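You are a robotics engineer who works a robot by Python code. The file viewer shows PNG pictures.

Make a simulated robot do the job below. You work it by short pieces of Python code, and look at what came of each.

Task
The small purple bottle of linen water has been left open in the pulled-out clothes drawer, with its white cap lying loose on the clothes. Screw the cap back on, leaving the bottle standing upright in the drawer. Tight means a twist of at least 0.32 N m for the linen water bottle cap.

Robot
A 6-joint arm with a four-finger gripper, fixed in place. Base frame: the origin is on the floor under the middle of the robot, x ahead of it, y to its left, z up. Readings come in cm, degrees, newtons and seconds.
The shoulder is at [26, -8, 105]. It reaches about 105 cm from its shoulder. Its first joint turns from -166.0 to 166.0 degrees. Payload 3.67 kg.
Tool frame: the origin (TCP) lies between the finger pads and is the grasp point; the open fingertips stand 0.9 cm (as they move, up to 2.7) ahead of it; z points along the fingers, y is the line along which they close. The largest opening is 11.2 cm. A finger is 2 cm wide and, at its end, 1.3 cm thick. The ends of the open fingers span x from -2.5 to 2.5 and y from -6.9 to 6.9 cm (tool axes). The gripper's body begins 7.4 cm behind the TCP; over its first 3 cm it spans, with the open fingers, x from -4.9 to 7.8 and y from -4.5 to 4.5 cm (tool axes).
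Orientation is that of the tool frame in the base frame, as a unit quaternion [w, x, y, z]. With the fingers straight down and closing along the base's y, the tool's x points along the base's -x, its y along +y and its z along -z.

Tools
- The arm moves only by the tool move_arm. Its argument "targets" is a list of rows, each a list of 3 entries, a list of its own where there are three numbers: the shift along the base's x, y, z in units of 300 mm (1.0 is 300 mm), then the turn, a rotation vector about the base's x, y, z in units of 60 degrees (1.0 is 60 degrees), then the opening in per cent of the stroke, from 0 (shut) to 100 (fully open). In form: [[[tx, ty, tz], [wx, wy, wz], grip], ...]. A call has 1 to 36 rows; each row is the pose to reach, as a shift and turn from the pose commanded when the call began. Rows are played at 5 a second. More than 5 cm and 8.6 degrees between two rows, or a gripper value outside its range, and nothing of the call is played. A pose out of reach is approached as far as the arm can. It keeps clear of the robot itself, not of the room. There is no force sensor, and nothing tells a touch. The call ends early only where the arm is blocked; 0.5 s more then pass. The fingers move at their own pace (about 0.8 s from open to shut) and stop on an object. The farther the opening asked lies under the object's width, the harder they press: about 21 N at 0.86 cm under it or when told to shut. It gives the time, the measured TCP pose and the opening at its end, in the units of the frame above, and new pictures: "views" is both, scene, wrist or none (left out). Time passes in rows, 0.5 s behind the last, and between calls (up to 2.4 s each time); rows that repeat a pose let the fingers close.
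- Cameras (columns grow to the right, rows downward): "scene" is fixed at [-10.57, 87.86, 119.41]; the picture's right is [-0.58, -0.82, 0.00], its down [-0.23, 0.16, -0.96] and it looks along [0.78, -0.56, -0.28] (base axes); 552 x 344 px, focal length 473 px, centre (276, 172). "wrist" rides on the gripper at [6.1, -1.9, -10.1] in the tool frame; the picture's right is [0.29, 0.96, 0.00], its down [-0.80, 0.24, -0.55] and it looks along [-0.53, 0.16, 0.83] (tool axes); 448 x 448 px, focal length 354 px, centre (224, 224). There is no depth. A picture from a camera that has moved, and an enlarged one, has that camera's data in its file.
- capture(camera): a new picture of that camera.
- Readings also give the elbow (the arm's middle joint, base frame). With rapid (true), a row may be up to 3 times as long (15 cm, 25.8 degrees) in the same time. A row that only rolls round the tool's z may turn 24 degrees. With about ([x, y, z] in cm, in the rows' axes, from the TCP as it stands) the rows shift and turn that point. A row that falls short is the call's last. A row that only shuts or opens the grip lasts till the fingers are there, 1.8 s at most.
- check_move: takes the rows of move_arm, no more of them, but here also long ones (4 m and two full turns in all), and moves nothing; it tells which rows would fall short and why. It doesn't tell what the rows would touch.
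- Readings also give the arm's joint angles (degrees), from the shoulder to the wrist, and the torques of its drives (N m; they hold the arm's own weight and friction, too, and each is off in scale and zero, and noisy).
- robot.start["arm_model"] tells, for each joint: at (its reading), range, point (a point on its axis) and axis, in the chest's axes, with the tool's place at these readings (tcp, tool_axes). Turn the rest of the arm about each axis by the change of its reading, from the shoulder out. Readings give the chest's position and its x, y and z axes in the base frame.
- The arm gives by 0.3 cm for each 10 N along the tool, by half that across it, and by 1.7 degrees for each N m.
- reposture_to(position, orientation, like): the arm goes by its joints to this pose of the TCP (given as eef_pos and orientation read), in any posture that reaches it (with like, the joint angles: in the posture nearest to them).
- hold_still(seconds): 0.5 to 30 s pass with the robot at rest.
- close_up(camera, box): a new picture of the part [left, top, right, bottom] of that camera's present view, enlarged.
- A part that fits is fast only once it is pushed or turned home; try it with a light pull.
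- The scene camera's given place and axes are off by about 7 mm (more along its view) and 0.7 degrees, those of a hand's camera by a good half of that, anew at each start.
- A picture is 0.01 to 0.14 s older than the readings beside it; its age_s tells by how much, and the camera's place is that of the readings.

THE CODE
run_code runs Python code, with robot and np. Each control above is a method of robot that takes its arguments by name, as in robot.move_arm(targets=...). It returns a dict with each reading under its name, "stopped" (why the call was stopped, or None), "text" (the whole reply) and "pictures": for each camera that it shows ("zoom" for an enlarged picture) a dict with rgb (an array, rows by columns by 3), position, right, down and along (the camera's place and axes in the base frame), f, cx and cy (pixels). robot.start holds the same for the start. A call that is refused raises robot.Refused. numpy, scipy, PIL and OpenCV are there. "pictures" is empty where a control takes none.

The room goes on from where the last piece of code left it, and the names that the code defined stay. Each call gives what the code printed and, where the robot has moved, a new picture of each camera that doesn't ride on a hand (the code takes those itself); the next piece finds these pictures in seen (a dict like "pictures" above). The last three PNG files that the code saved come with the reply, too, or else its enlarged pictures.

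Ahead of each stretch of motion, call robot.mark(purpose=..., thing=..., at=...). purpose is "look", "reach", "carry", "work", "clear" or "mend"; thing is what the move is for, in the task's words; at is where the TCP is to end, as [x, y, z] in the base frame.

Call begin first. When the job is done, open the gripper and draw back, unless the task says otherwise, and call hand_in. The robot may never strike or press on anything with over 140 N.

Request:
begin()

```text
The code runs in /workdir/runs/start0.
time_s: 0.0
eef_pos: [39.43, 44.66, 112.06]
orientation: [-0.001, 0.0, 1.0, 0.0]
gripper_width: 11.21
joint angles: [-83.1, 17.8, 0.0, 90.8, 0.0, 71.3, 83.1]
joint torques: [0.58, -15.42, 0.01, -15.87, -0.88, -0.24, 0.11]
elbow: [28.14, 8.49, 144.08]
chest position: [26.17, 0.06, 104.93]
chest axes: [[1.0, -0.0002, -0.0011], [0.0002, 1.0, -0.0009], [0.0011, 0.0009, 1.0]]
at 0 s; pictures: scene
```

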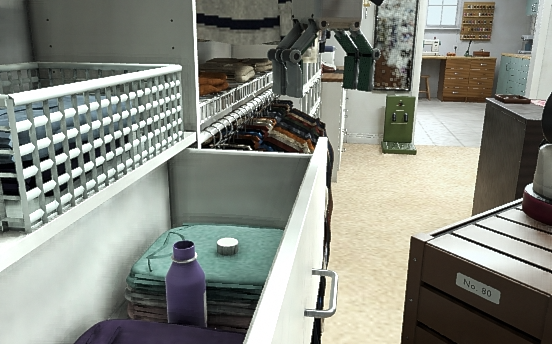

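```python
from PIL import Image
print(robot.start.keys())
print(robot.start['arm_model'])
print(robot.start['text'])
w=robot.capture(camera='wrist')
print(w['text'])
p=w['pictures']['wrist']
print({k:v for k,v in p.items() if k!='rgb'})
Image.fromarray(p['rgb']).resize((896,896),Image.LANCZOS).save('w0.png')
z=robot.close_up(camera='scene',box=[150,220,260,340])
Image.fromarray(z['pictures']['zoom']['rgb']).save('z0.png')
print({k:v for k,v in z['pictures']['zoom'].items() if k!='rgb'}, z['pictures']['zoom']['rgb'].shape)
s=robot.capture(camera='scene')
Image.fromarray(s['pictures']['scene']['rgb']).resize((1104,688),Image.LANCZOS).save('s0.png')
```

```text
dict_keys(['stopped', 'text', 'time_s', 'eef_pos', 'orientation', 'gripper_width', 'joint angles', 'joint torques', 'elbow', 'chest position', 'chest axes', 'pictures', 'arm_model'])
{'at': [-83.14, 17.8, 0.0, 90.81, 0.05, 71.3, 83.08], 'range': [[-164.0, 164.0], [-84.0, 118.0], [0.0, 0.0], [2.0, 147.0], [-164.0, 164.0], [-115.0, 115.0], [-172.0, 172.0]], 'point': [[-0.1, -8.09, -14.9], [-0.12, -8.1, 0.1], [0.33, -4.25, 12.21], [1.84, 8.52, 39.26], [3.35, 21.11, 39.23], [13.1, 44.35, 31.11], [13.11, 44.37, 24.11]], 'axis': [[0.0011, 0.0009, -1.0], [-0.9929, 0.1194, -0.001], [0.0, 0.0, 0.0], [-0.9929, 0.1194, -0.001], [0.1135, 0.9413, -0.318], [-0.9928, 0.1196, -0.0003], [0.0006, 0.0028, -1.0]], 'slides': [False, False, False, False, False, False, False], 'tcp': [13.12, 44.41, 7.46], 'tool_axes': [[-1.0, -0.0009, -0.0006], [-0.0009, 1.0, 0.0028], [0.0006, 0.0028, -1.0]]}
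time_s: 0.0
eef_pos: [39.43, 44.66, 112.06]
orientation: [-0.001, 0.0, 1.0, 0.0]
gripper_width: 11.21
joint angles: [-83.1, 17.8, 0.0, 90.8, 0.0, 71.3, 83.1]
joint torques: [0.58, -15.42, 0.01, -15.87, -0.88, -0.24, 0.11]
elbow: [28.14, 8.49, 144.08]
chest position: [26.17, 0.06, 104.93]
chest axes: [[1.0, -0.0002, -0.0011], [0.0002, 1.0, -0.0009], [0.0011, 0.0009, 1.0]]
taken
{'position': array([ 33.17,  42.75, 122.19]), 'right': array([-0.2894,  0.9572, -0.    ]), 'down': array([0.7982, 0.2413, 0.552 ]), 'along': array([ 0.5283,  0.1597, -0.8339]), 'f': 354.4, 'cx': 224.0, 'cy': 224.0, 'age_s': 0.049}
{'position': array([-10.57,  87.86, 119.41]), 'right': array([-0.5792, -0.8152,  0.    ]), 'down': array([-0.2299,  0.1633, -0.9594]), 'along': array([ 0.7821, -0.5557, -0.282 ]), 'f': 1354.7, 'cx': 479.5, 'cy': -137.6, 'age_s': 0.099} (344, 552, 3)
at 0 s; pictures: w0.png, z0.png, s0.png
```

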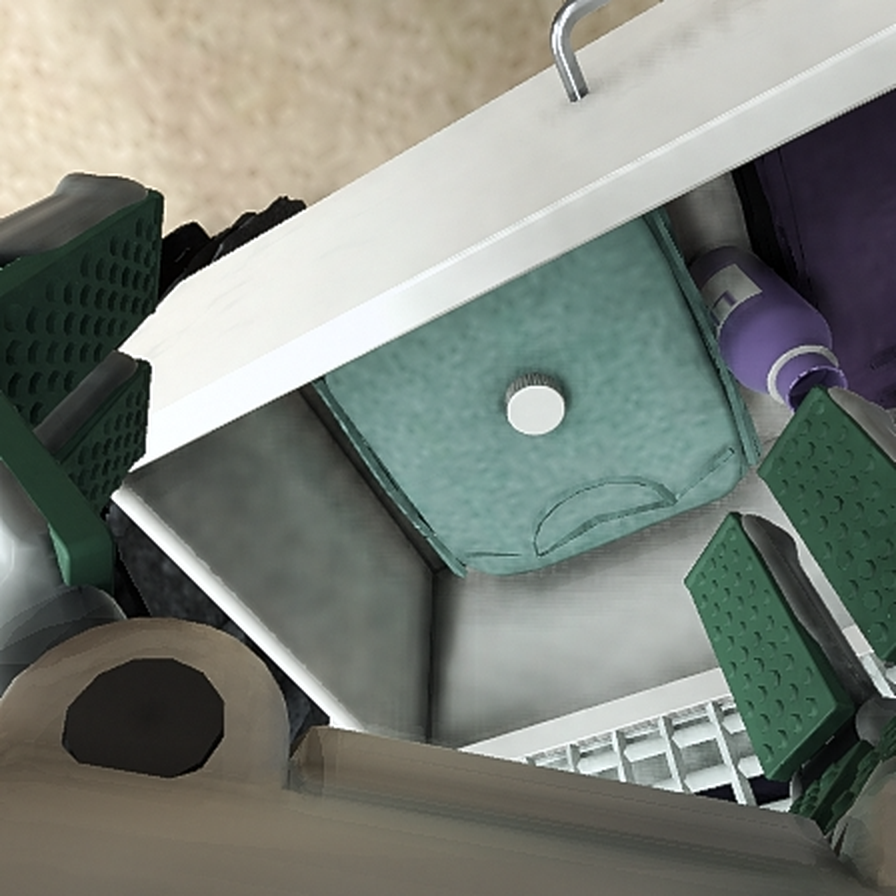

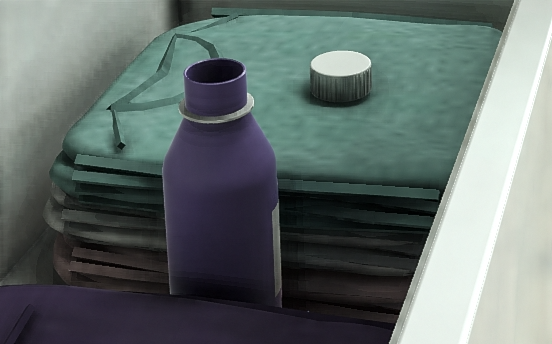

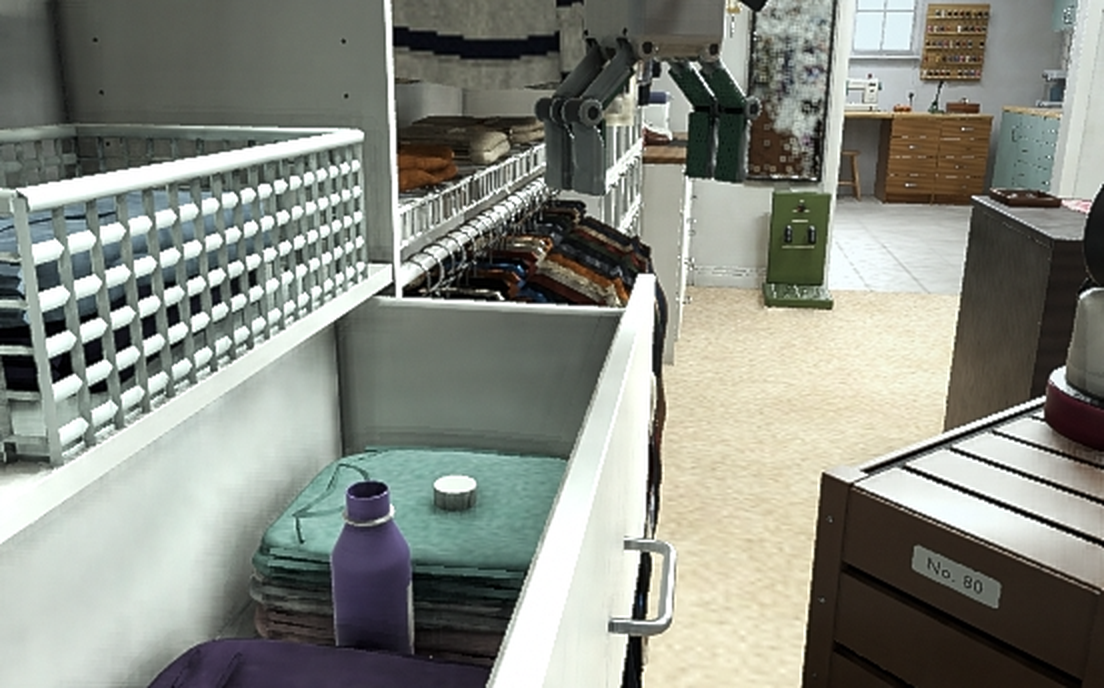

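```python
def zoom(cam,box,name,scale=2):
    z=robot.close_up(camera=cam,box=box)['pictures']['zoom']
    im=Image.fromarray(z['rgb'])
    if scale!=1: im=im.resize((im.width*scale,im.height*scale),Image.BICUBIC)
    im.save(name)
    return z
zs0=zoom('scene',[160,225,252,282],'zs0.png')
zw0=zoom('wrist',[230,167,305,242],'zw0.png')
zw1=zoom('wrist',[335,113,440,218],'zw1.png')
for z in (zs0,zw0,zw1): print({k:v for k,v in z.items() if k!='rgb'},z['rgb'].shape)
W0=p; S0=s['pictures']['scene']
```

```text
{'position': array([-10.57,  87.86, 119.41]), 'right': array([-0.5792, -0.8152,  0.    ]), 'down': array([-0.2299,  0.1633, -0.9594]), 'along': array([ 0.7821, -0.5557, -0.282 ]), 'f': 2835.4, 'cx': 696.0, 'cy': -317.0, 'age_s': 0.099} (344, 552, 3)
{'position': array([ 33.17,  42.75, 122.19]), 'right': array([-0.2894,  0.9572, -0.    ]), 'down': array([0.7982, 0.2413, 0.552 ]), 'along': array([ 0.5283,  0.1597, -0.8339]), 'f': 2116.8, 'cx': -35.8, 'cy': 340.5, 'age_s': 0.049} (448, 448, 3)
{'position': array([ 33.17,  42.75, 122.19]), 'right': array([-0.2894,  0.9572, -0.    ]), 'down': array([0.7982, 0.2413, 0.552 ]), 'along': array([ 0.5283,  0.1597, -0.8339]), 'f': 1512.0, 'cx': -473.6, 'cy': 473.6, 'age_s': 0.049} (448, 448, 3)
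at 0 s; pictures: zs0.png, zw0.png, zw1.png
```

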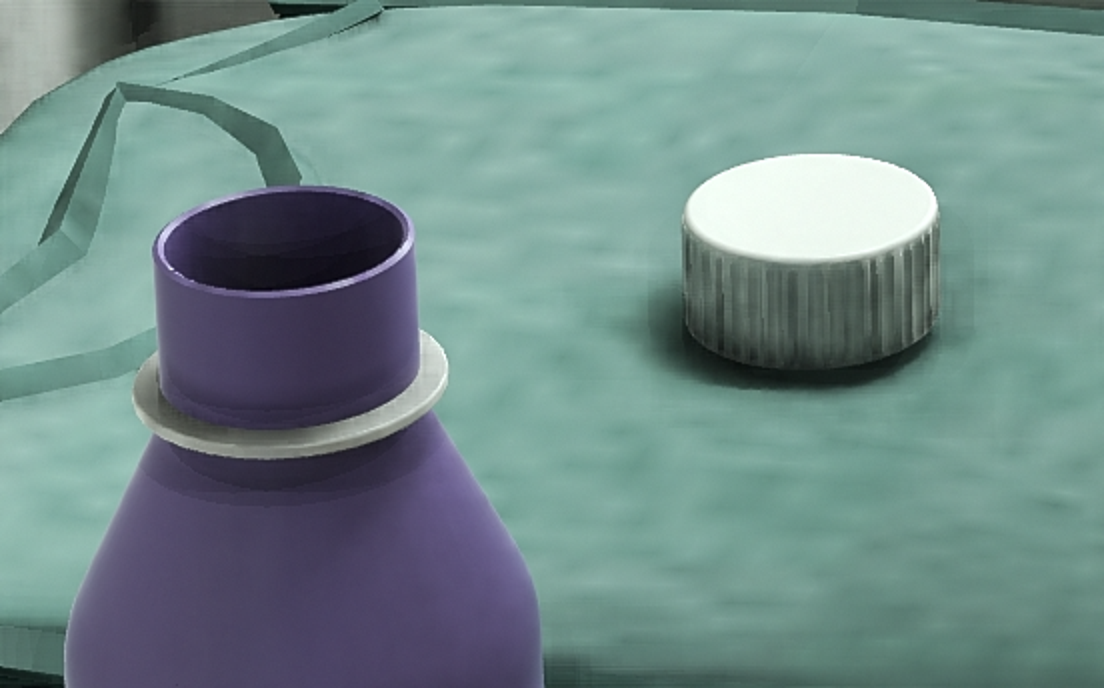

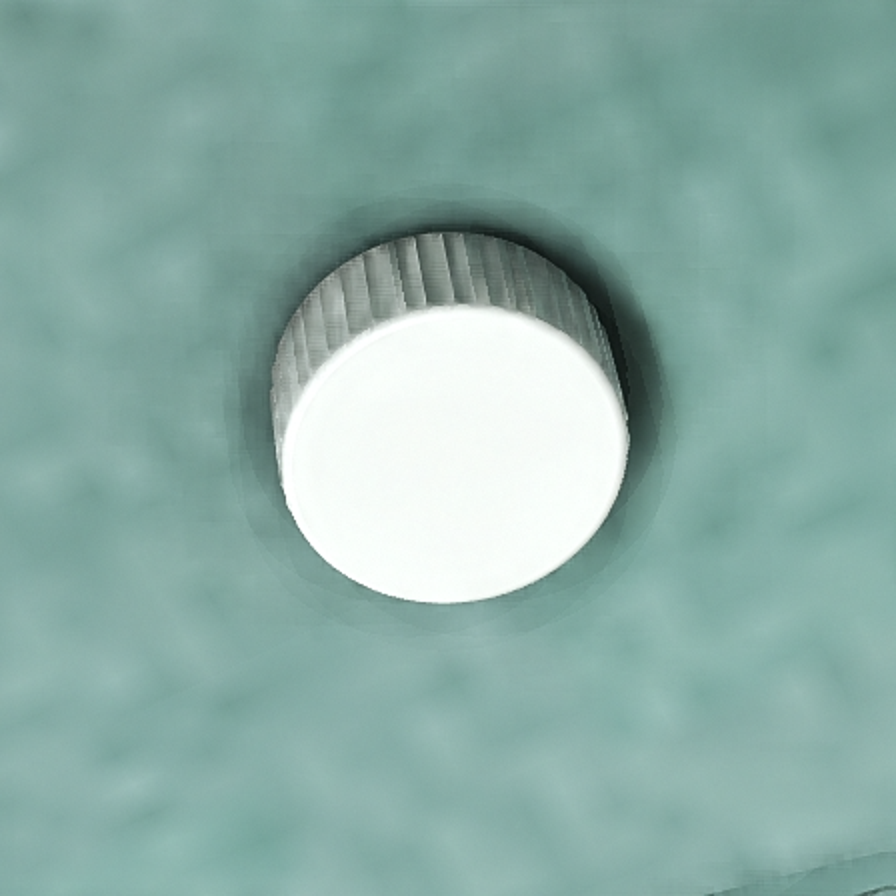

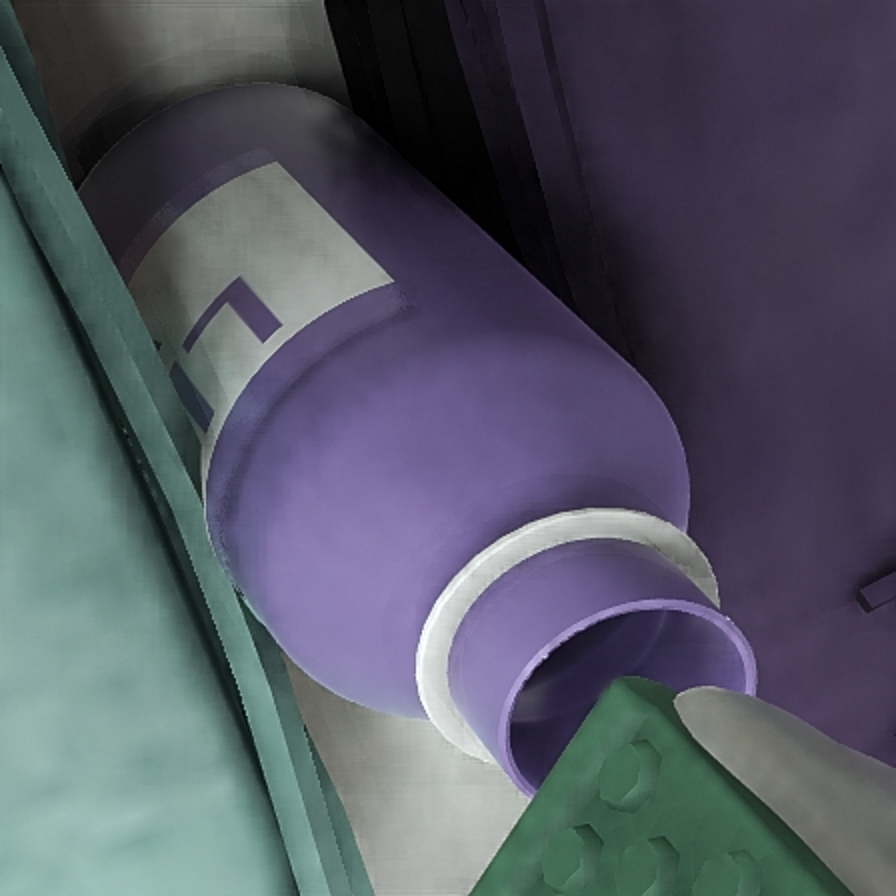

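```python
def ray(c,u,v):
    d=c['along']+c['right']*(u-c['cx'])/c['f']+c['down']*(v-c['cy'])/c['f']
    return np.array(c['position'],float),d/np.linalg.norm(d)
def tri(*rs):
    A=np.zeros((3,3));b=np.zeros(3)
    for o,d in rs:
        M=np.eye(3)-np.outer(d,d);A+=M;b+=M@o
    x=np.linalg.solve(A,b)
    return x,[np.linalg.norm(np.cross(x-o,d)) for o,d in rs]
def proj(c,P):
    q=np.asarray(P,float)-c['position']
    z=q@c['along']
    return np.stack([c['cx']+c['f']*(q@c['right'])/z,c['cy']+c['f']*(q@c['down'])/z],-1)
def onz(c,u,v,z):
    o,d=ray(c,u,v);return o+d*(z-o[2])/d[2]
cap,e=tri(ray(zs0,811/2,208/2),ray(zw0,455/2,454/2));print('cap top',cap,e)
print('cap dia',258/2/zs0['f']*((cap-zs0['position'])@zs0['along']),347/2/zw0['f']*((cap-zw0['position'])@zw0['along']))
mo,e=tri(ray(zs0,284/2,240/2),ray(zw1,628/2,708/2));print('mouth',mo,e)
dd=(mo-zs0['position'])@zs0['along']
print('neck dia',262/2/zs0['f']*dd,'body',478/2/zs0['f']*dd, 'ring', 315/2/zs0['f']*dd)
# drawer corners
print('side wall top, front',tri(ray(S0,624/2,312/2),ray(W0,122/2,490/2)))
print('handle',tri(ray(S0,628/2,545/2),ray(W0,578/2,97/2)))
for z in (96,98,100,102):
  print(z,[onz(W0,u/2,v/2,z).round(1) for u,v in [(130,470),(896,90),(896,25),(125,490),(360,728),(465,748),(740,668)]])
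  print(z,[onz(S0,u/2,v/2,z).round(1) for u,v in [(640,275),(655,275),(488,688),(535,688),(390,298),(392,265),(0,510)]])
```

```text
cap top [51.46081264 53.54029878 86.88135131] [np.float64(0.10302726467314015), np.float64(0.10302726467315626)]
cap dia 3.4922373472210197 3.346573796037526
mouth [43.81797493 64.44347449 92.29262748] [np.float64(0.08268675221690987), np.float64(0.08268675221692891)]
neck dia 2.9197789266908387 body 5.326924912054278 ring 3.510421228655016
side wall top, front (array([53.98935583, 34.48916205, 98.10182434]), [np.float64(0.49013993638222814), np.float64(0.490139936382224)])
handle (array([35.35702513, 49.23010301, 87.22229624]), [np.float64(0.46688432711790995), np.float64(0.46688432711792316)])
96 [array([55.1, 34.3, 96. ]), array([31.8, 57.9, 96. ]), array([30.2, 56.7, 96. ]), array([56.3, 34.2, 96. ]), array([70.6, 48.5, 96. ]), array([70.7, 55.2, 96. ]), array([59.1, 67.6, 96. ])]
96 [array([71.7, 16.8, 96. ]), array([70.7, 15.4, 96. ]), array([16.8, 71.5, 96. ]), array([15.7, 70. , 96. ]), array([78.2, 45.7, 96. ]), array([93.8, 37.8, 96. ]), array([45.6, 85.2, 96. ])]
98 [array([53.4, 35. , 98. ]), array([31.9, 56.7, 98. ]), array([30.4, 55.7, 98. ]), array([54.5, 34.8, 98. ]), array([67.7, 48.1, 98. ]), array([67.8, 54.2, 98. ]), array([57.2, 65.7, 98. ])]
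98 [array([64.7, 22.9, 98. ]), array([63.7, 21.6, 98. ]), array([14.5, 72.9, 98. ]), array([13.5, 71.5, 98. ]), array([70.6, 49.3, 98. ]), array([84.8, 42.1, 98. ]), array([40.8, 85.4, 98. ])]
100 [array([ 51.7,  35.6, 100. ]), array([ 32. ,  55.6, 100. ]), array([ 30.7,  54.6, 100. ]), array([ 52.8,  35.5, 100. ]), array([ 64.9,  47.7, 100. ]), array([ 64.9,  53.3, 100. ]), array([ 55.2,  63.8, 100. ])]
100 [array([ 57.6,  28.9, 100. ]), array([ 56.8,  27.7, 100. ]), array([ 12.1,  74.3, 100. ]), array([ 11.2,  73. , 100. ]), array([ 63.1,  52.9, 100. ]), array([ 75.9,  46.4, 100. ]), array([ 36. ,  85.7, 100. ])]
102 [array([ 50.1,  36.3, 102. ]), array([ 32.1,  54.4, 102. ]), array([ 30.9,  53.5, 102. ]), array([ 51. ,  36.1, 102. ]), array([ 62. ,  47.2, 102. ]), array([ 62.1,  52.3, 102. ]), array([ 53.2,  61.9, 102. ])]
102 [array([ 50.6,  35. , 102. ]), array([ 49.9,  33.9, 102. ]), array([  9.8,  75.7, 102. ]), array([  9. ,  74.6, 102. ]), array([ 55.5,  56.5, 102. ]), array([ 67. ,  50.6, 102. ]), array([ 31.2,  85.9, 102. ])]
at 0 s; pictures: none, as the robot has not moved
```

```python
zw2=zoom('wrist',[200,280,448,448],'zw2.png')
zs2=zoom('scene',[100,40,340,190],'zs2.png')
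zs3=zoom('scene',[0,50,240,290],'zs3.png')
for z in (zw2,zs2,zs3): print({k:v for k,v in z.items() if k!='rgb'},z['rgb'].shape)
```

```text
{'position': array([ 33.17,  42.75, 122.19]), 'right': array([-0.2894,  0.9572, -0.    ]), 'down': array([0.7982, 0.2413, 0.552 ]), 'along': array([ 0.5283,  0.1597, -0.8339]), 'f': 640.2, 'cx': 43.4, 'cy': 43.4, 'age_s': 0.049} (448, 448, 3)
{'position': array([-10.57,  87.86, 119.41]), 'right': array([-0.5792, -0.8152,  0.    ]), 'down': array([-0.2299,  0.1633, -0.9594]), 'along': array([ 0.7821, -0.5557, -0.282 ]), 'f': 1083.8, 'cx': 404.4, 'cy': 302.7, 'age_s': 0.099} (344, 552, 3)
{'position': array([-10.57,  87.86, 119.41]), 'right': array([-0.5792, -0.8152,  0.    ]), 'down': array([-0.2299,  0.1633, -0.9594]), 'along': array([ 0.7821, -0.5557, -0.282 ]), 'f': 677.3, 'cx': 395.6, 'cy': 174.9, 'age_s': 0.099} (344, 552, 3)
at 0 s; pictures: zw2.png, zs2.png, zs3.png
```

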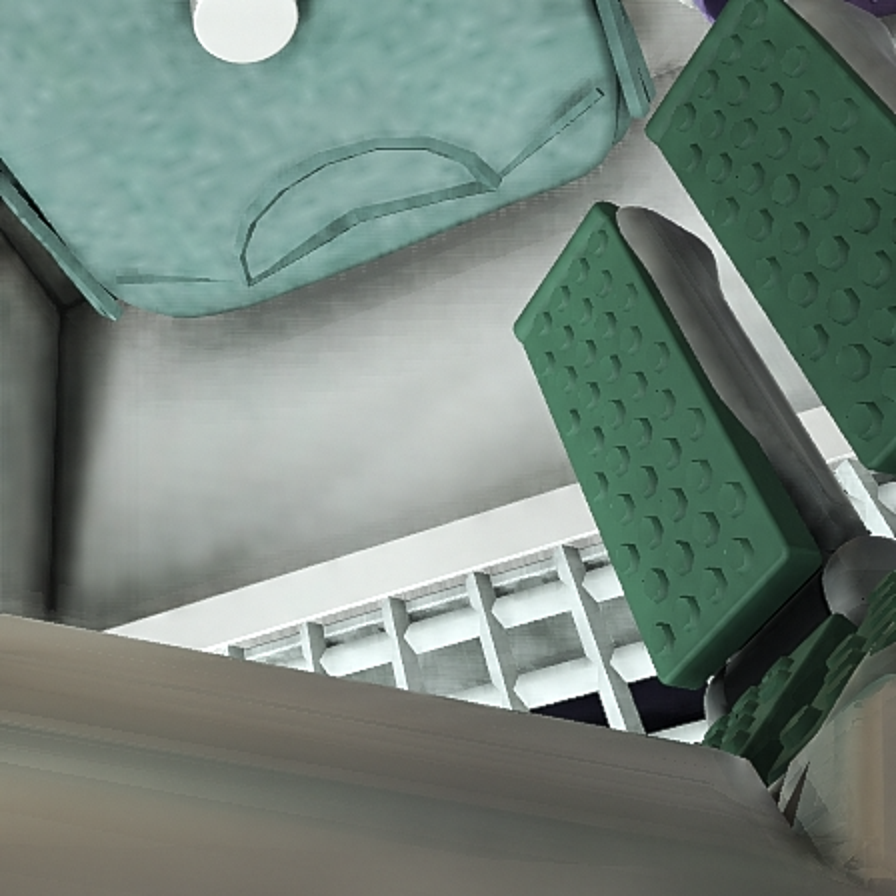

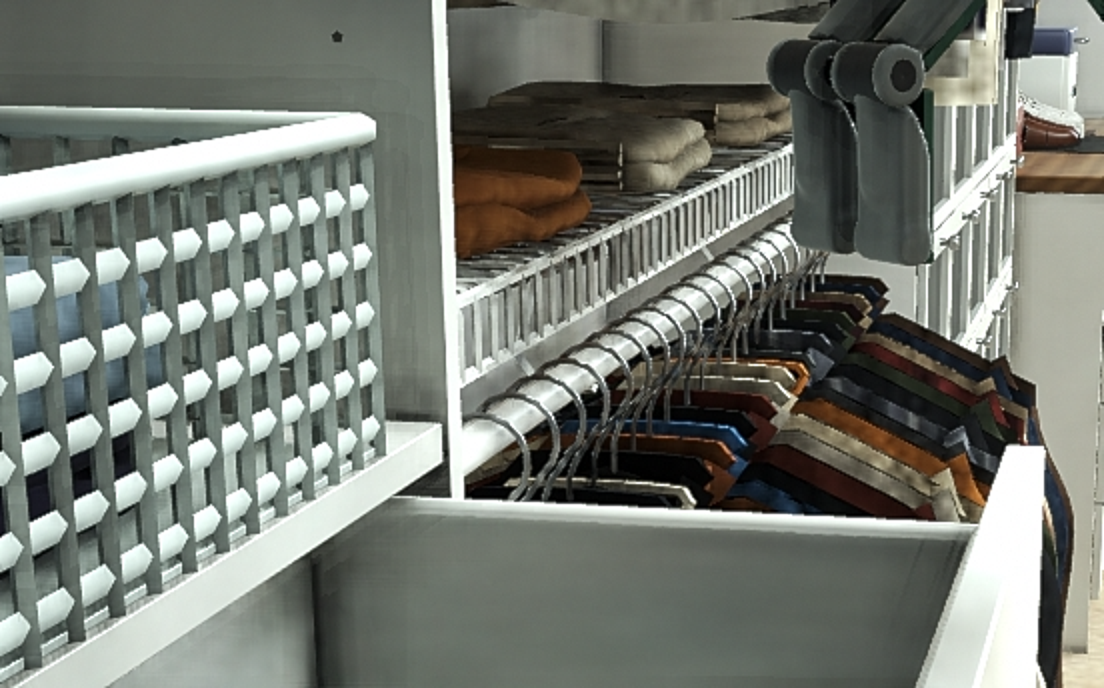

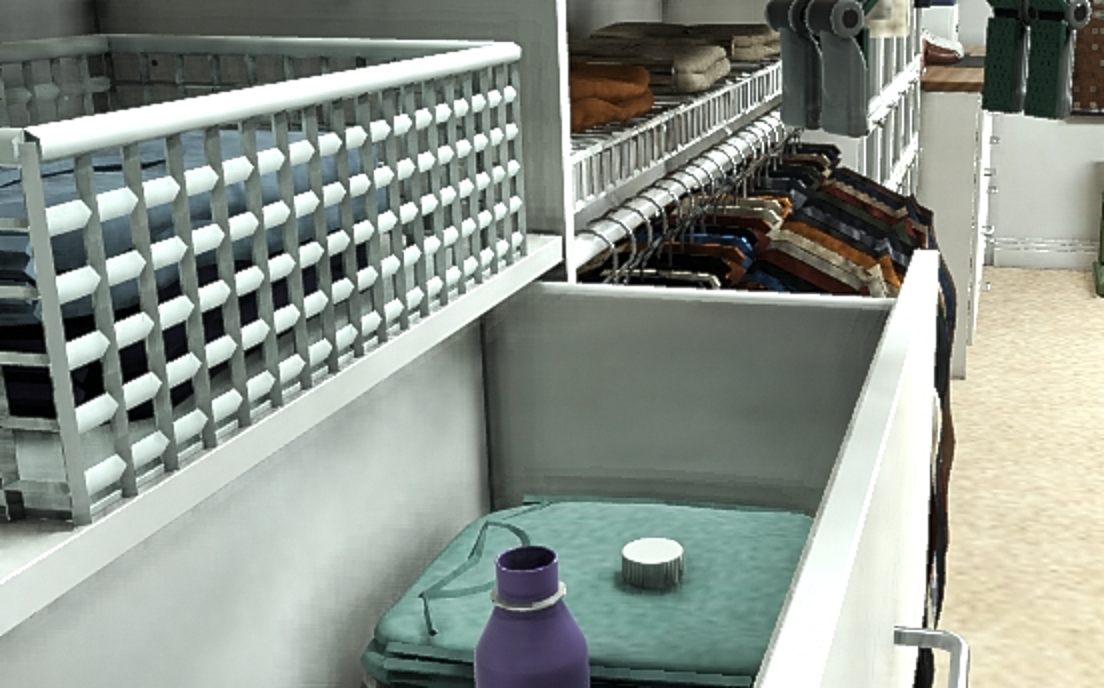

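```python
def plane(c,a,b,s=2):
    o,d1=ray(c,a[0]/s,a[1]/s);_,d2=ray(c,b[0]/s,b[1]/s);n=np.cross(d1,d2);n/=np.linalg.norm(n);return n,n@o
def hit(c,a,pl,s=2):
    o,d=ray(c,a[0]/s,a[1]/s);return o+d*(pl[1]-pl[0]@o)/(pl[0]@d)
lo=plane(zs3,(0,635),(562,260)); hi=plane(zs3,(0,582),(562,237))
A=[hit(zw2,a,lo) for a in [(106,631),(578,484),(820,407)]];print('shelf lower',np.round(A,1))
B=[hit(zw2,a,hi) for a in [(225,648),(600,530),(848,453)]];print('shelf upper',np.round(B,1))
d=A[2]-A[0];print(np.degrees(np.arctan2(d[1],d[0])))
U=np.array([-1,1,0])/2**.5; V=np.array([1,1,0])/2**.5
print([ (a-mo)@V for a in A+B])
# basket plane approx. = shelf edge plane +0.5
pl=(V,V@B[1]+0.5)
for a in [(30,135),(520,45),(80,520),(525,250),(565,235),(565,280)]:
    q=hit(zs3,a,pl);print(a,q.round(1),((q-mo)@U).round(1))
# drawer front
fi=plane(zs3,(913,251),(757,688)); fo=plane(zs3,(938,251),(806,688))
print([hit(W0,a,fi).round(1) for a in [(130,470),(896,90)]])
print([hit(W0,a,fo).round(1) for a in [(150,425),(896,25)]])
print('cap rel',(cap-mo)@U,(cap-mo)@V)
# bottle base
for z in (72,74,76,78,80):
  print(z,proj(zw1,[mo[0],mo[1],z])*2, 2.66*zw1['f']*2/((np.array([mo[0],mo[1],z])-zw1['position'])@zw1['along']))
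```

```text
shelf lower [[ 61.   51.7 102.9]
 [ 53.8  61.4 101.6]
 [ 50.   65.7 101.4]]
shelf upper [[ 61.   54.9 102.8]
 [ 53.5  61.3 103.2]
 [ 49.6  65.1 103.2]]
128.16617930291653
[np.float64(3.0933063360797246), np.float64(4.933088961760464), np.float64(5.215636701569533), np.float64(5.346709043801397), np.float64(4.617854899967608), np.float64(4.521696812325683)]
(30, 135) [ 32.3  83.2 114.5] 21.5
(520, 45) [ 59.1  56.4 114.6] -16.6
(80, 520) [ 31.9  83.5 103.2] 21.9
(525, 250) [ 58.5  57.  103.4] -15.6
(565, 235) [ 63.3  52.2 102.9] -22.4
(565, 280) [ 63.   52.5 100.2] -22.0
[array([ 44.7,  38.3, 108.4]), array([ 32.7,  48.3, 112.6])]
[array([ 38. ,  40.8, 115.5]), array([ 32.2,  47.4, 113.5])]
cap rel -13.114011848391709 -2.305407109449316
72 [102.4945237  117.87663306] 157.89816470379066
74 [138.02300298 157.55870427] 163.2424639706424
76 [176.04076466 200.0210769 ] 168.96120848110525
78 [216.81892161 245.56655931] 175.0951798397916
80 [260.66943982 294.54358904] 181.69130489332812
at 0 s; pictures: none, as the robot has not moved
```

```python
zw3=zoom('wrist',[290,50,448,250],'zw3.png')
zs4=zoom('scene',[60,220,290,344],'zs4.png')
zs5=zoom('scene',[240,0,410,106],'zs5.png')
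for z in (zw3,zs4,zs5): print({k:v for k,v in z.items() if k!='rgb'},z['rgb'].shape)
for pl in (lo,hi,fi,fo,plane(zw2,(106,631),(820,407)),plane(zw2,(225,648),(848,453)),plane(W0,(130,470),(896,90))):
    d=np.cross(pl[0],[0,0,1]);print(np.degrees(np.arctan2(d[1],d[0]))%180)
```

```text
{'position': array([ 33.17,  42.75, 122.19]), 'right': array([-0.2894,  0.9572, -0.    ]), 'down': array([0.7982, 0.2413, 0.552 ]), 'along': array([ 0.5283,  0.1597, -0.8339]), 'f': 793.8, 'cx': -53.8, 'cy': 389.8, 'age_s': 0.049} (448, 448, 3)
{'position': array([-10.57,  87.86, 119.41]), 'right': array([-0.5792, -0.8152,  0.    ]), 'down': array([-0.2299,  0.1633, -0.9594]), 'along': array([ 0.7821, -0.5557, -0.282 ]), 'f': 1134.2, 'cx': 518.4, 'cy': -68.8, 'age_s': 0.099} (344, 552, 3)
{'position': array([-10.57,  87.86, 119.41]), 'right': array([-0.5792, -0.8152,  0.    ]), 'down': array([-0.2299,  0.1633, -0.9594]), 'along': array([ 0.7821, -0.5557, -0.282 ]), 'f': 1533.6, 'cx': 117.0, 'cy': 558.2, 'age_s': 0.099} (344, 552, 3)
135.23775427029258
135.13038023821426
135.4063849358572
135.06825730204764
134.55679149696704
135.45504622672462
134.6547361133392
at 0 s; pictures: zw3.png, zs4.png, zs5.png
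```

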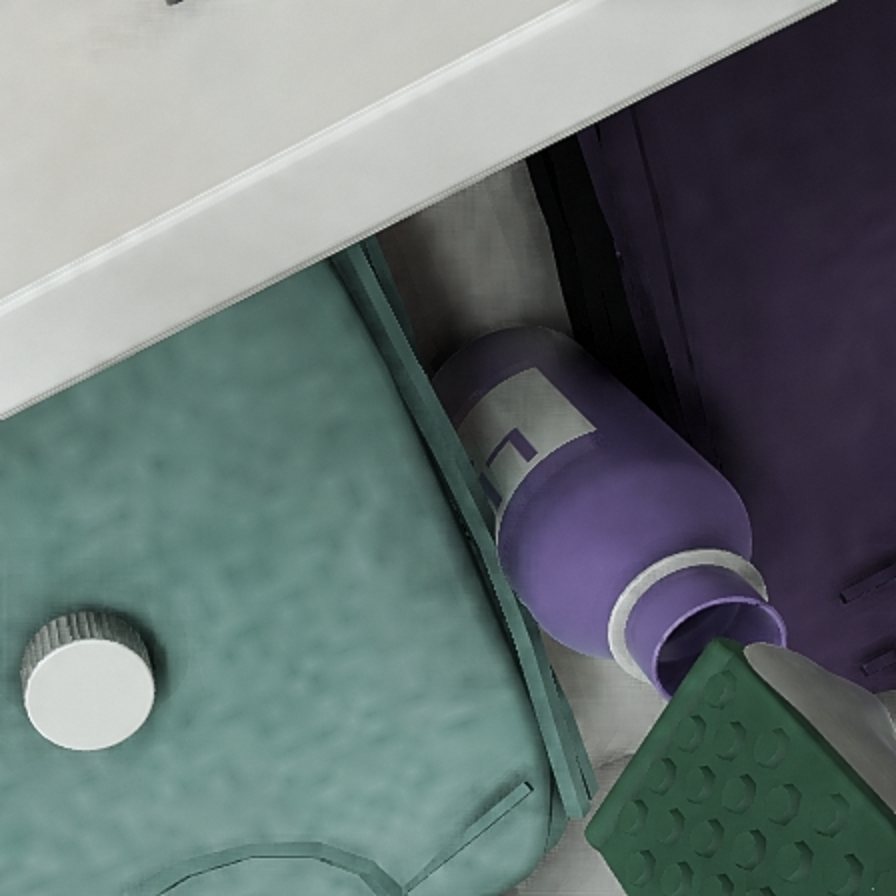

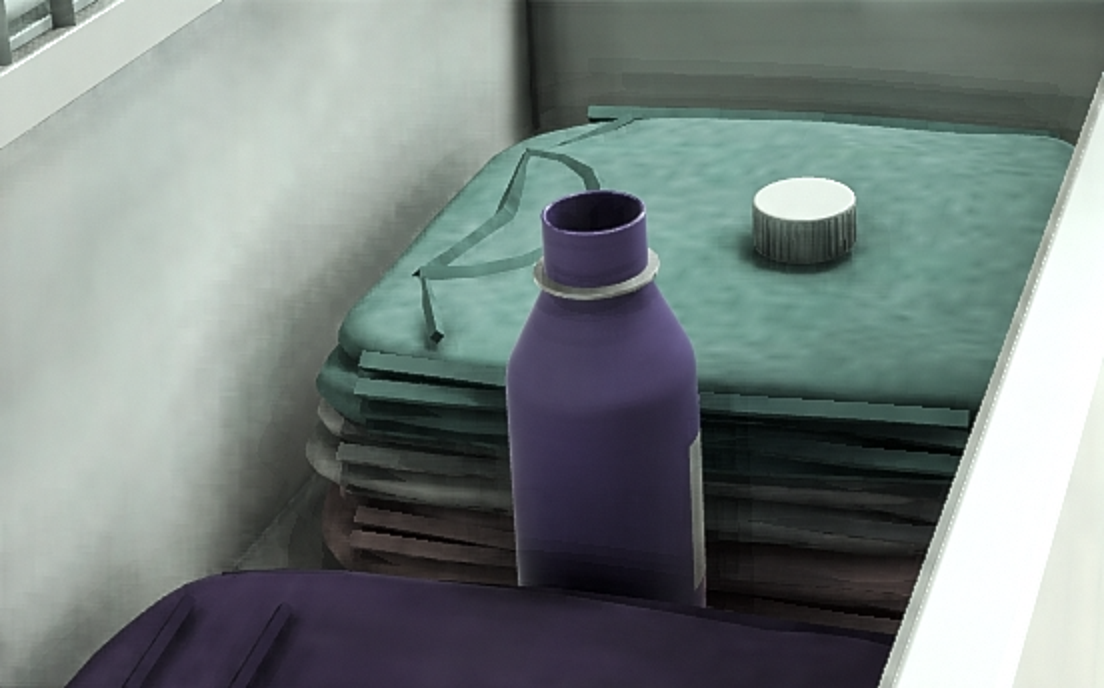

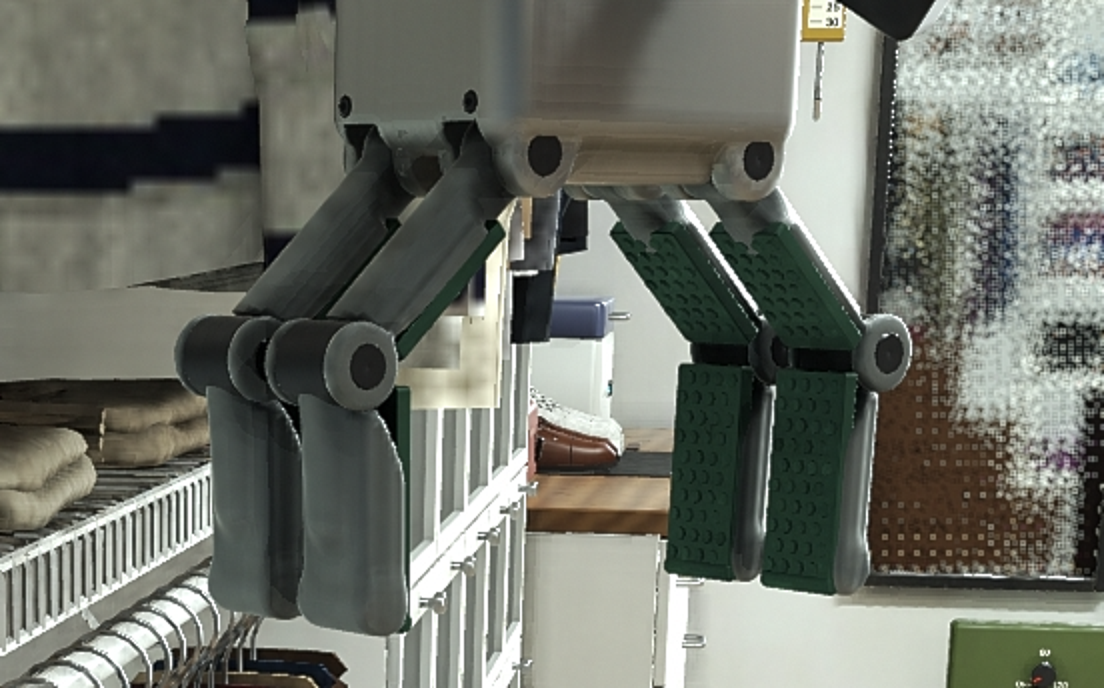

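```python
def uv(P): P=np.asarray(P);return np.array([(P-mo)@U,(P-mo)@V,P[2]]).round(2)
def linefit(c1,p1,c2,p2):
    # horizontal line along U through given pixels of two cameras -> (v,z)
    A=[];b=[]
    for c,ps in ((c1,p1),(c2,p2)):
        for a in ps:
            o,d=ray(c,a[0]/2,a[1]/2);n=np.cross(d,U);n/=np.linalg.norm(n)
            A.append([n@V,n[2]]);b.append(n@o-n@V*(mo@V))
    return np.linalg.lstsq(np.array(A),np.array(b),rcond=None)[0].round(2)
print('shelf lower',linefit(zs3,[(0,635),(562,260)],zw2,[(578,484),(820,407)]))
print('shelf upper',linefit(zs3,[(0,582),(562,237)],zw2,[(600,530),(848,453)]))
print('front inner',linefit(zs3,[(913,251),(757,688)],zw3,[(0,418),(836,0)]))
for z in (77,85.3):
  print('green edge',z,[uv(onz(zw3,a/2,b/2,z)) for a,b in [(370,240),(595,795)]],[uv(onz(zs4,a/2,b/2,z)) for a,b in [(360,365),(968,425)]])
for z in (76,77,78):
  print('purple foot',z,[uv(onz(zw3,a/2,b/2,z)) for a,b in [(527,160),(572,335)]], 'back wall foot',uv(onz(zw3,620/2,757/2,z)),uv(onz(zs4,225/2,570/2,z)))
for z in (83,85,87):
  print('purple top',z,[uv(onz(zw3,a/2,b/2,z)) for a,b in [(578,135),(690,430)]],[uv(onz(zs4,a/2,b/2,z)) for a,b in [(330,572),(890,635)]])
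px=(np.array([1.,0,0]),39.43-2.6)
for a in [(545,157),(760,160),(365,365),(888,352),(408,630),(835,592),(408,388)]:
    print(a,(hit(zs5,a,px)-np.array([39.43,44.66,112.06])).round(2))
T=np.array([39.43,44.66,112.06])
for x,y in [(-2.5,4.5),(2.5,4.5),(4.9,4.5),(-2.5,-4.5),(4.9,0),(0,0),(-6.1,-1.9),(-7.8,-4.5)]: print(x,y,proj(zs5,T+[x,y,9.5])*2)
```

```text
shelf lower [  5.32 101.33]
shelf upper [  4.72 103.12]
front inner [-22.42 120.94]
green edge 77 [array([-1.69, -6.12, 77.  ]), array([-0.96, 15.45, 77.  ])] [array([-16.55,  16.16,  77.  ]), array([-16.11,  -7.36,  77.  ])]
green edge 85.3 [array([-2.81, -9.19, 85.3 ]), array([-2.22,  8.41, 85.3 ])] [array([-2.54,  8.71, 85.3 ]), array([ -2.19, -10.2 ,  85.3 ])]
purple foot 76 [array([ 2.99, -5.77, 76.  ]), array([ 2.8 , -0.31, 76.  ])] back wall foot [ 0.36 15.13 76.  ] [-4.69 15.31 76.  ]
purple foot 77 [array([ 2.76, -6.14, 77.  ]), array([ 2.57, -0.8 , 77.  ])] back wall foot [ 0.19 14.3  77.  ] [-3.32 14.45 77.  ]
purple foot 78 [array([ 2.52, -6.51, 78.  ]), array([ 2.34, -1.29, 78.  ])] back wall foot [1.000e-02 1.348e+01 7.800e+01] [-1.94 13.6  78.  ]
purple top 83 [array([ 2.56, -8.35, 83.  ]), array([ 3.22,  0.18, 83.  ])] [array([ 4.54,  6.41, 83.  ]), array([ 4.75, -9.47, 83.  ])]
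purple top 85 [array([ 2.03, -9.09, 85.  ]), array([ 2.66, -1.  , 85.  ])] [array([ 7.31,  4.85, 85.  ]), array([  7.51, -10.15,  85.  ])]
purple top 87 [array([ 1.5 , -9.83, 87.  ]), array([ 2.09, -2.18, 87.  ])] [array([10.09,  3.3 , 87.  ]), array([ 10.27, -10.83,  87.  ])]
(545, 157) [-2.6   2.11  8.43]
(760, 160) [-2.6  -3.69  8.43]
(365, 365) [-2.6   6.47  4.61]
(888, 352) [-2.6  -7.8   4.51]
(408, 630) [-2.6   5.32 -0.48]
(835, 592) [-2.6  -6.57 -0.55]
(408, 388) [-2.6   5.42  4.16]
-2.5 4.5 [447.26718457  96.48391829]
2.5 4.5 [290.44561157 103.95065283]
4.9 4.5 [221.99576594 107.20975052]
-2.5 -4.5 [787.26249292 105.88977493]
4.9 0 [392.06218065 111.27533598]
0 0 [541.02159234 104.92867399]
-6.1 -1.9 [825.56149465  97.99134519]
-7.8 -4.5 [986.03799732  98.22652978]
at 0 s; pictures: none, as the robot has not moved
```

```python
from scipy.spatial.transform import Rotation as Rot, Slerp
from scipy.interpolate import PchipInterpolator
R0=Rot.from_quat([0,1,0,0])
def ori(psi,tilt=0):  # yaw psi; tilt: top of the tool leans toward tool +x
    return Rot.from_euler('z',psi,degrees=True)*R0*Rot.from_euler('y',-tilt,degrees=True)
print(ori(90,15).as_matrix().round(2))
def P(u,v,z): q=mo+u*U+v*V; return np.array([q[0],q[1],z])
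cmd=dict(p=np.array(robot.start['eef_pos'],float),psi=0.,tilt=0.,g=11.2)
log=[]
def state(): return np.r_[cmd['p'],cmd['psi'],cmd['tilt'],cmd['g']]
def rows_of(S):
    Rc=ori(cmd['psi'],cmd['tilt']);out=[]
    for s in S:
        rv=(ori(s[3],s[4])*Rc.inv()).as_rotvec(degrees=True)
        if abs(s[4])<1e-9 and abs(cmd['tilt'])<1e-9: rv=np.array([0,0,s[3]-cmd['psi']])
        out.append([list(map(float,(s[:3]-cmd['p'])/30)),list(map(float,rv/60)),float(np.clip(s[5]/11.2*100,0,100))])
    return out
def path(wps,vmax=3.0,wmax=7.5,nmin=2):
    W=np.array([state()]+[np.r_[w[0],w[1],w[2],w[3]] for w in wps])
    d=[max(np.linalg.norm(b[:3]-a[:3])/vmax,np.hypot(b[3]-a[3],b[4]-a[4])/wmax,0.3) for a,b in zip(W[:-1],W[1:])]
    t=np.r_[0,np.cumsum(d)];f=PchipInterpolator(t,W)
    n=max(nmin,int(np.ceil(t[-1]))+2)
    while True:
        k=min(2,n/2);x=np.arange(1,n+1,dtype=float)
        s=np.where(x<k,x*x/(2*k),np.where(x>n-k,n-k-(n-x)**2/(2*k),x-k/2))/(n-k)
        S=f(s*t[-1]);A=np.vstack([W[0],S]);D=np.diff(A,axis=0)
        if np.linalg.norm(D[:,:3],axis=1).max()<min(4.8,vmax*1.3) and np.hypot(D[:,3],D[:,4]).max()<max(8.4,wmax*1.04): return S
        n+=1
def play(S,**kw):
    S=np.array(S,float);r=robot.move_arm(targets=rows_of(S),**kw)
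    s=S[-1];cmd.update(p=s[:3].copy(),psi=s[3],tilt=s[4],g=s[5]);log.append(r)
    q=r['orientation'];Rm=Rot.from_quat([q[1],q[2],q[3],q[0]])
    print('t',r['time_s'],'stopped',r['stopped'],'pos',r['eef_pos'],'uv',uv(r['eef_pos']),'err',(np.array(r['eef_pos'])-cmd['p']).round(2),'rot err',(Rm*ori(s[3],s[4]).inv()).as_rotvec(degrees=True).round(2),'w',r['gripper_width'])
    print(' q',r['joint angles'],'tau',r['joint torques'])
    return r
def snap(cam,name=None,scale=2):
    c=robot.capture(camera=cam)['pictures'][cam]
    if name:
        im=Image.fromarray(c['rgb']);im.resize((im.width*scale,im.height*scale),Image.LANCZOS).save(name)
    return c
S=path([(P(-0.5,-9,106),35,3,8.0)])
print(len(S));print(robot.check_move(targets=rows_of(list(S)+[np.r_[P(0,0,88.5),90,15,7],np.r_[P(0,-3.5,94),148,0,7]]))['text'])
robot.mark(purpose='reach',thing='linen water bottle',at=[float(x) for x in P(0,-0.5,88.7)])
r=play(S)
W1=snap('wrist','w1.png');S1=snap('scene','s1.png')
```

```text
[[-0.   -1.    0.  ]
 [-0.97  0.    0.26]
 [-0.26  0.   -0.97]]
7
every row is in reach
t 3.2 stopped None pos [37.66, 57.64, 106.21] uv [ -0.46  -9.17 106.21] err [-0.15 -0.09  0.21] rot err [-0.13  0.07  0.16] w 7.99
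 q [-86.7, 35.8, 0.0, 71.4, -2.4, 71.1, 52.3] tau [0.66, -20.41, 0.48, -16.65, -0.97, -0.13, 0.14]
at 3 s; pictures: scene, w1.png, s1.png
```

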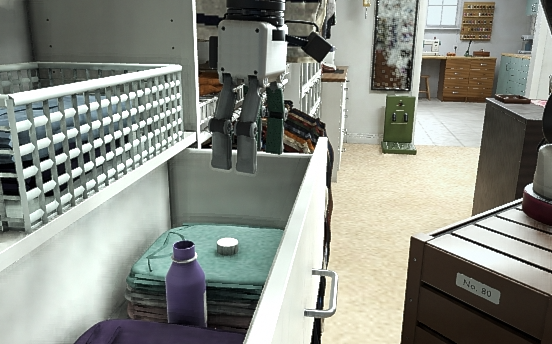

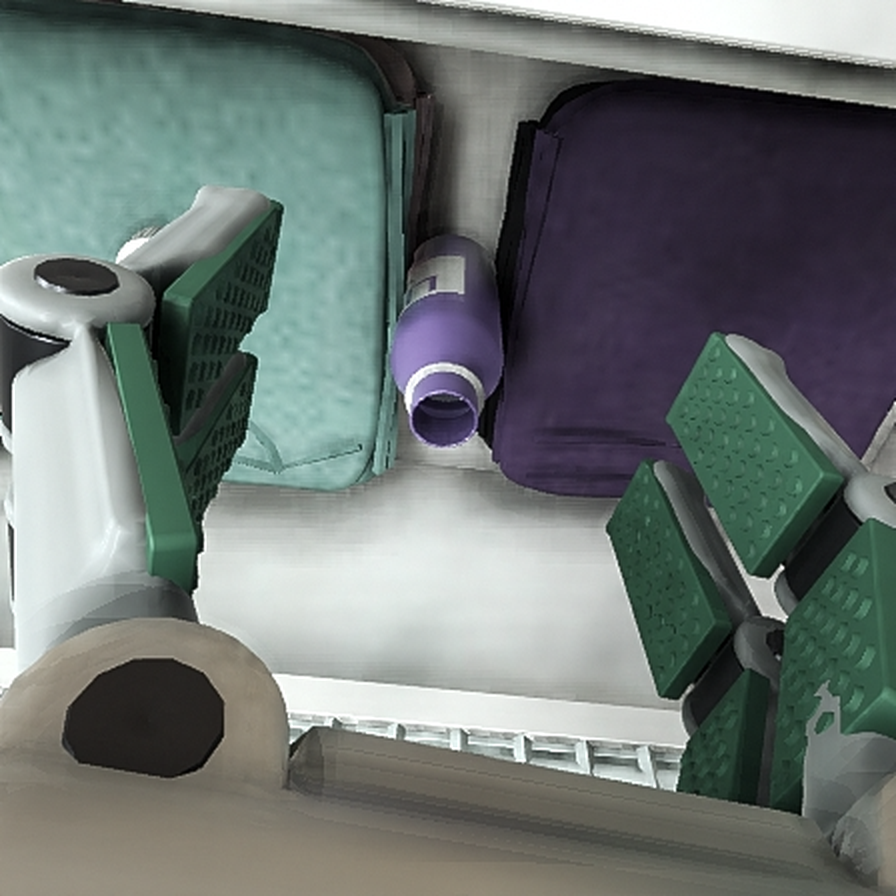

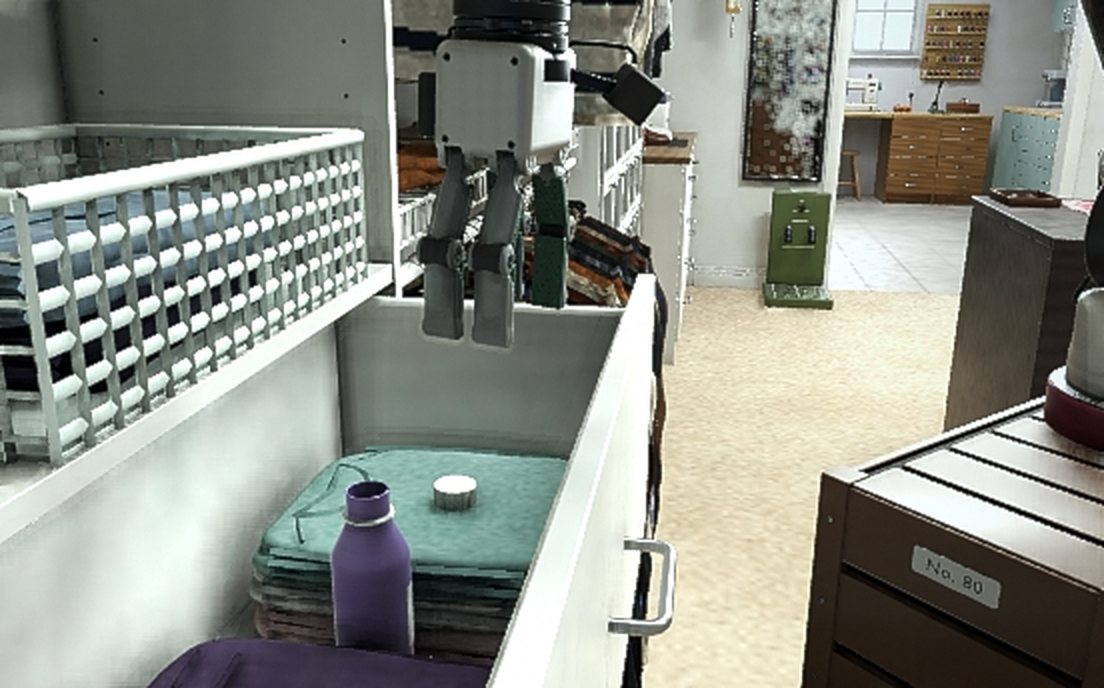

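```python
z1a=zoom('wrist',[150,40,300,250],'z1a.png')
z1b=zoom('wrist',[184,160,259,235],'z1b.png')
z1c=zoom('scene',[150,0,400,180],'z1c.png')
for z in (z1a,z1b,z1c): print({k:v for k,v in z.items() if k!='rgb'},z['rgb'].shape)
```

```text
{'position': array([ 33.31,  52.31, 116.06]), 'right': array([-0.7873,  0.6165, -0.0155]), 'down': array([0.4895, 0.6399, 0.5924]), 'along': array([ 0.3751,  0.4588, -0.8055]), 'f': 756.0, 'cx': 221.9, 'cy': 392.5, 'age_s': 0.028} (448, 448, 3)
{'position': array([ 33.31,  52.31, 116.06]), 'right': array([-0.7873,  0.6165, -0.0155]), 'down': array([0.4895, 0.6399, 0.5924]), 'along': array([ 0.3751,  0.4588, -0.8055]), 'f': 2116.8, 'cx': 238.9, 'cy': 382.3, 'age_s': 0.028} (448, 448, 3)
{'position': array([-10.57,  87.86, 119.41]), 'right': array([-0.5792, -0.8152,  0.    ]), 'down': array([-0.2299,  0.1633, -0.9594]), 'along': array([ 0.7821, -0.5557, -0.282 ]), 'f': 903.1, 'cx': 277.9, 'cy': 328.7, 'age_s': 0.078} (344, 552, 3)
at 3 s; pictures: z1a.png, z1b.png, z1c.png
```

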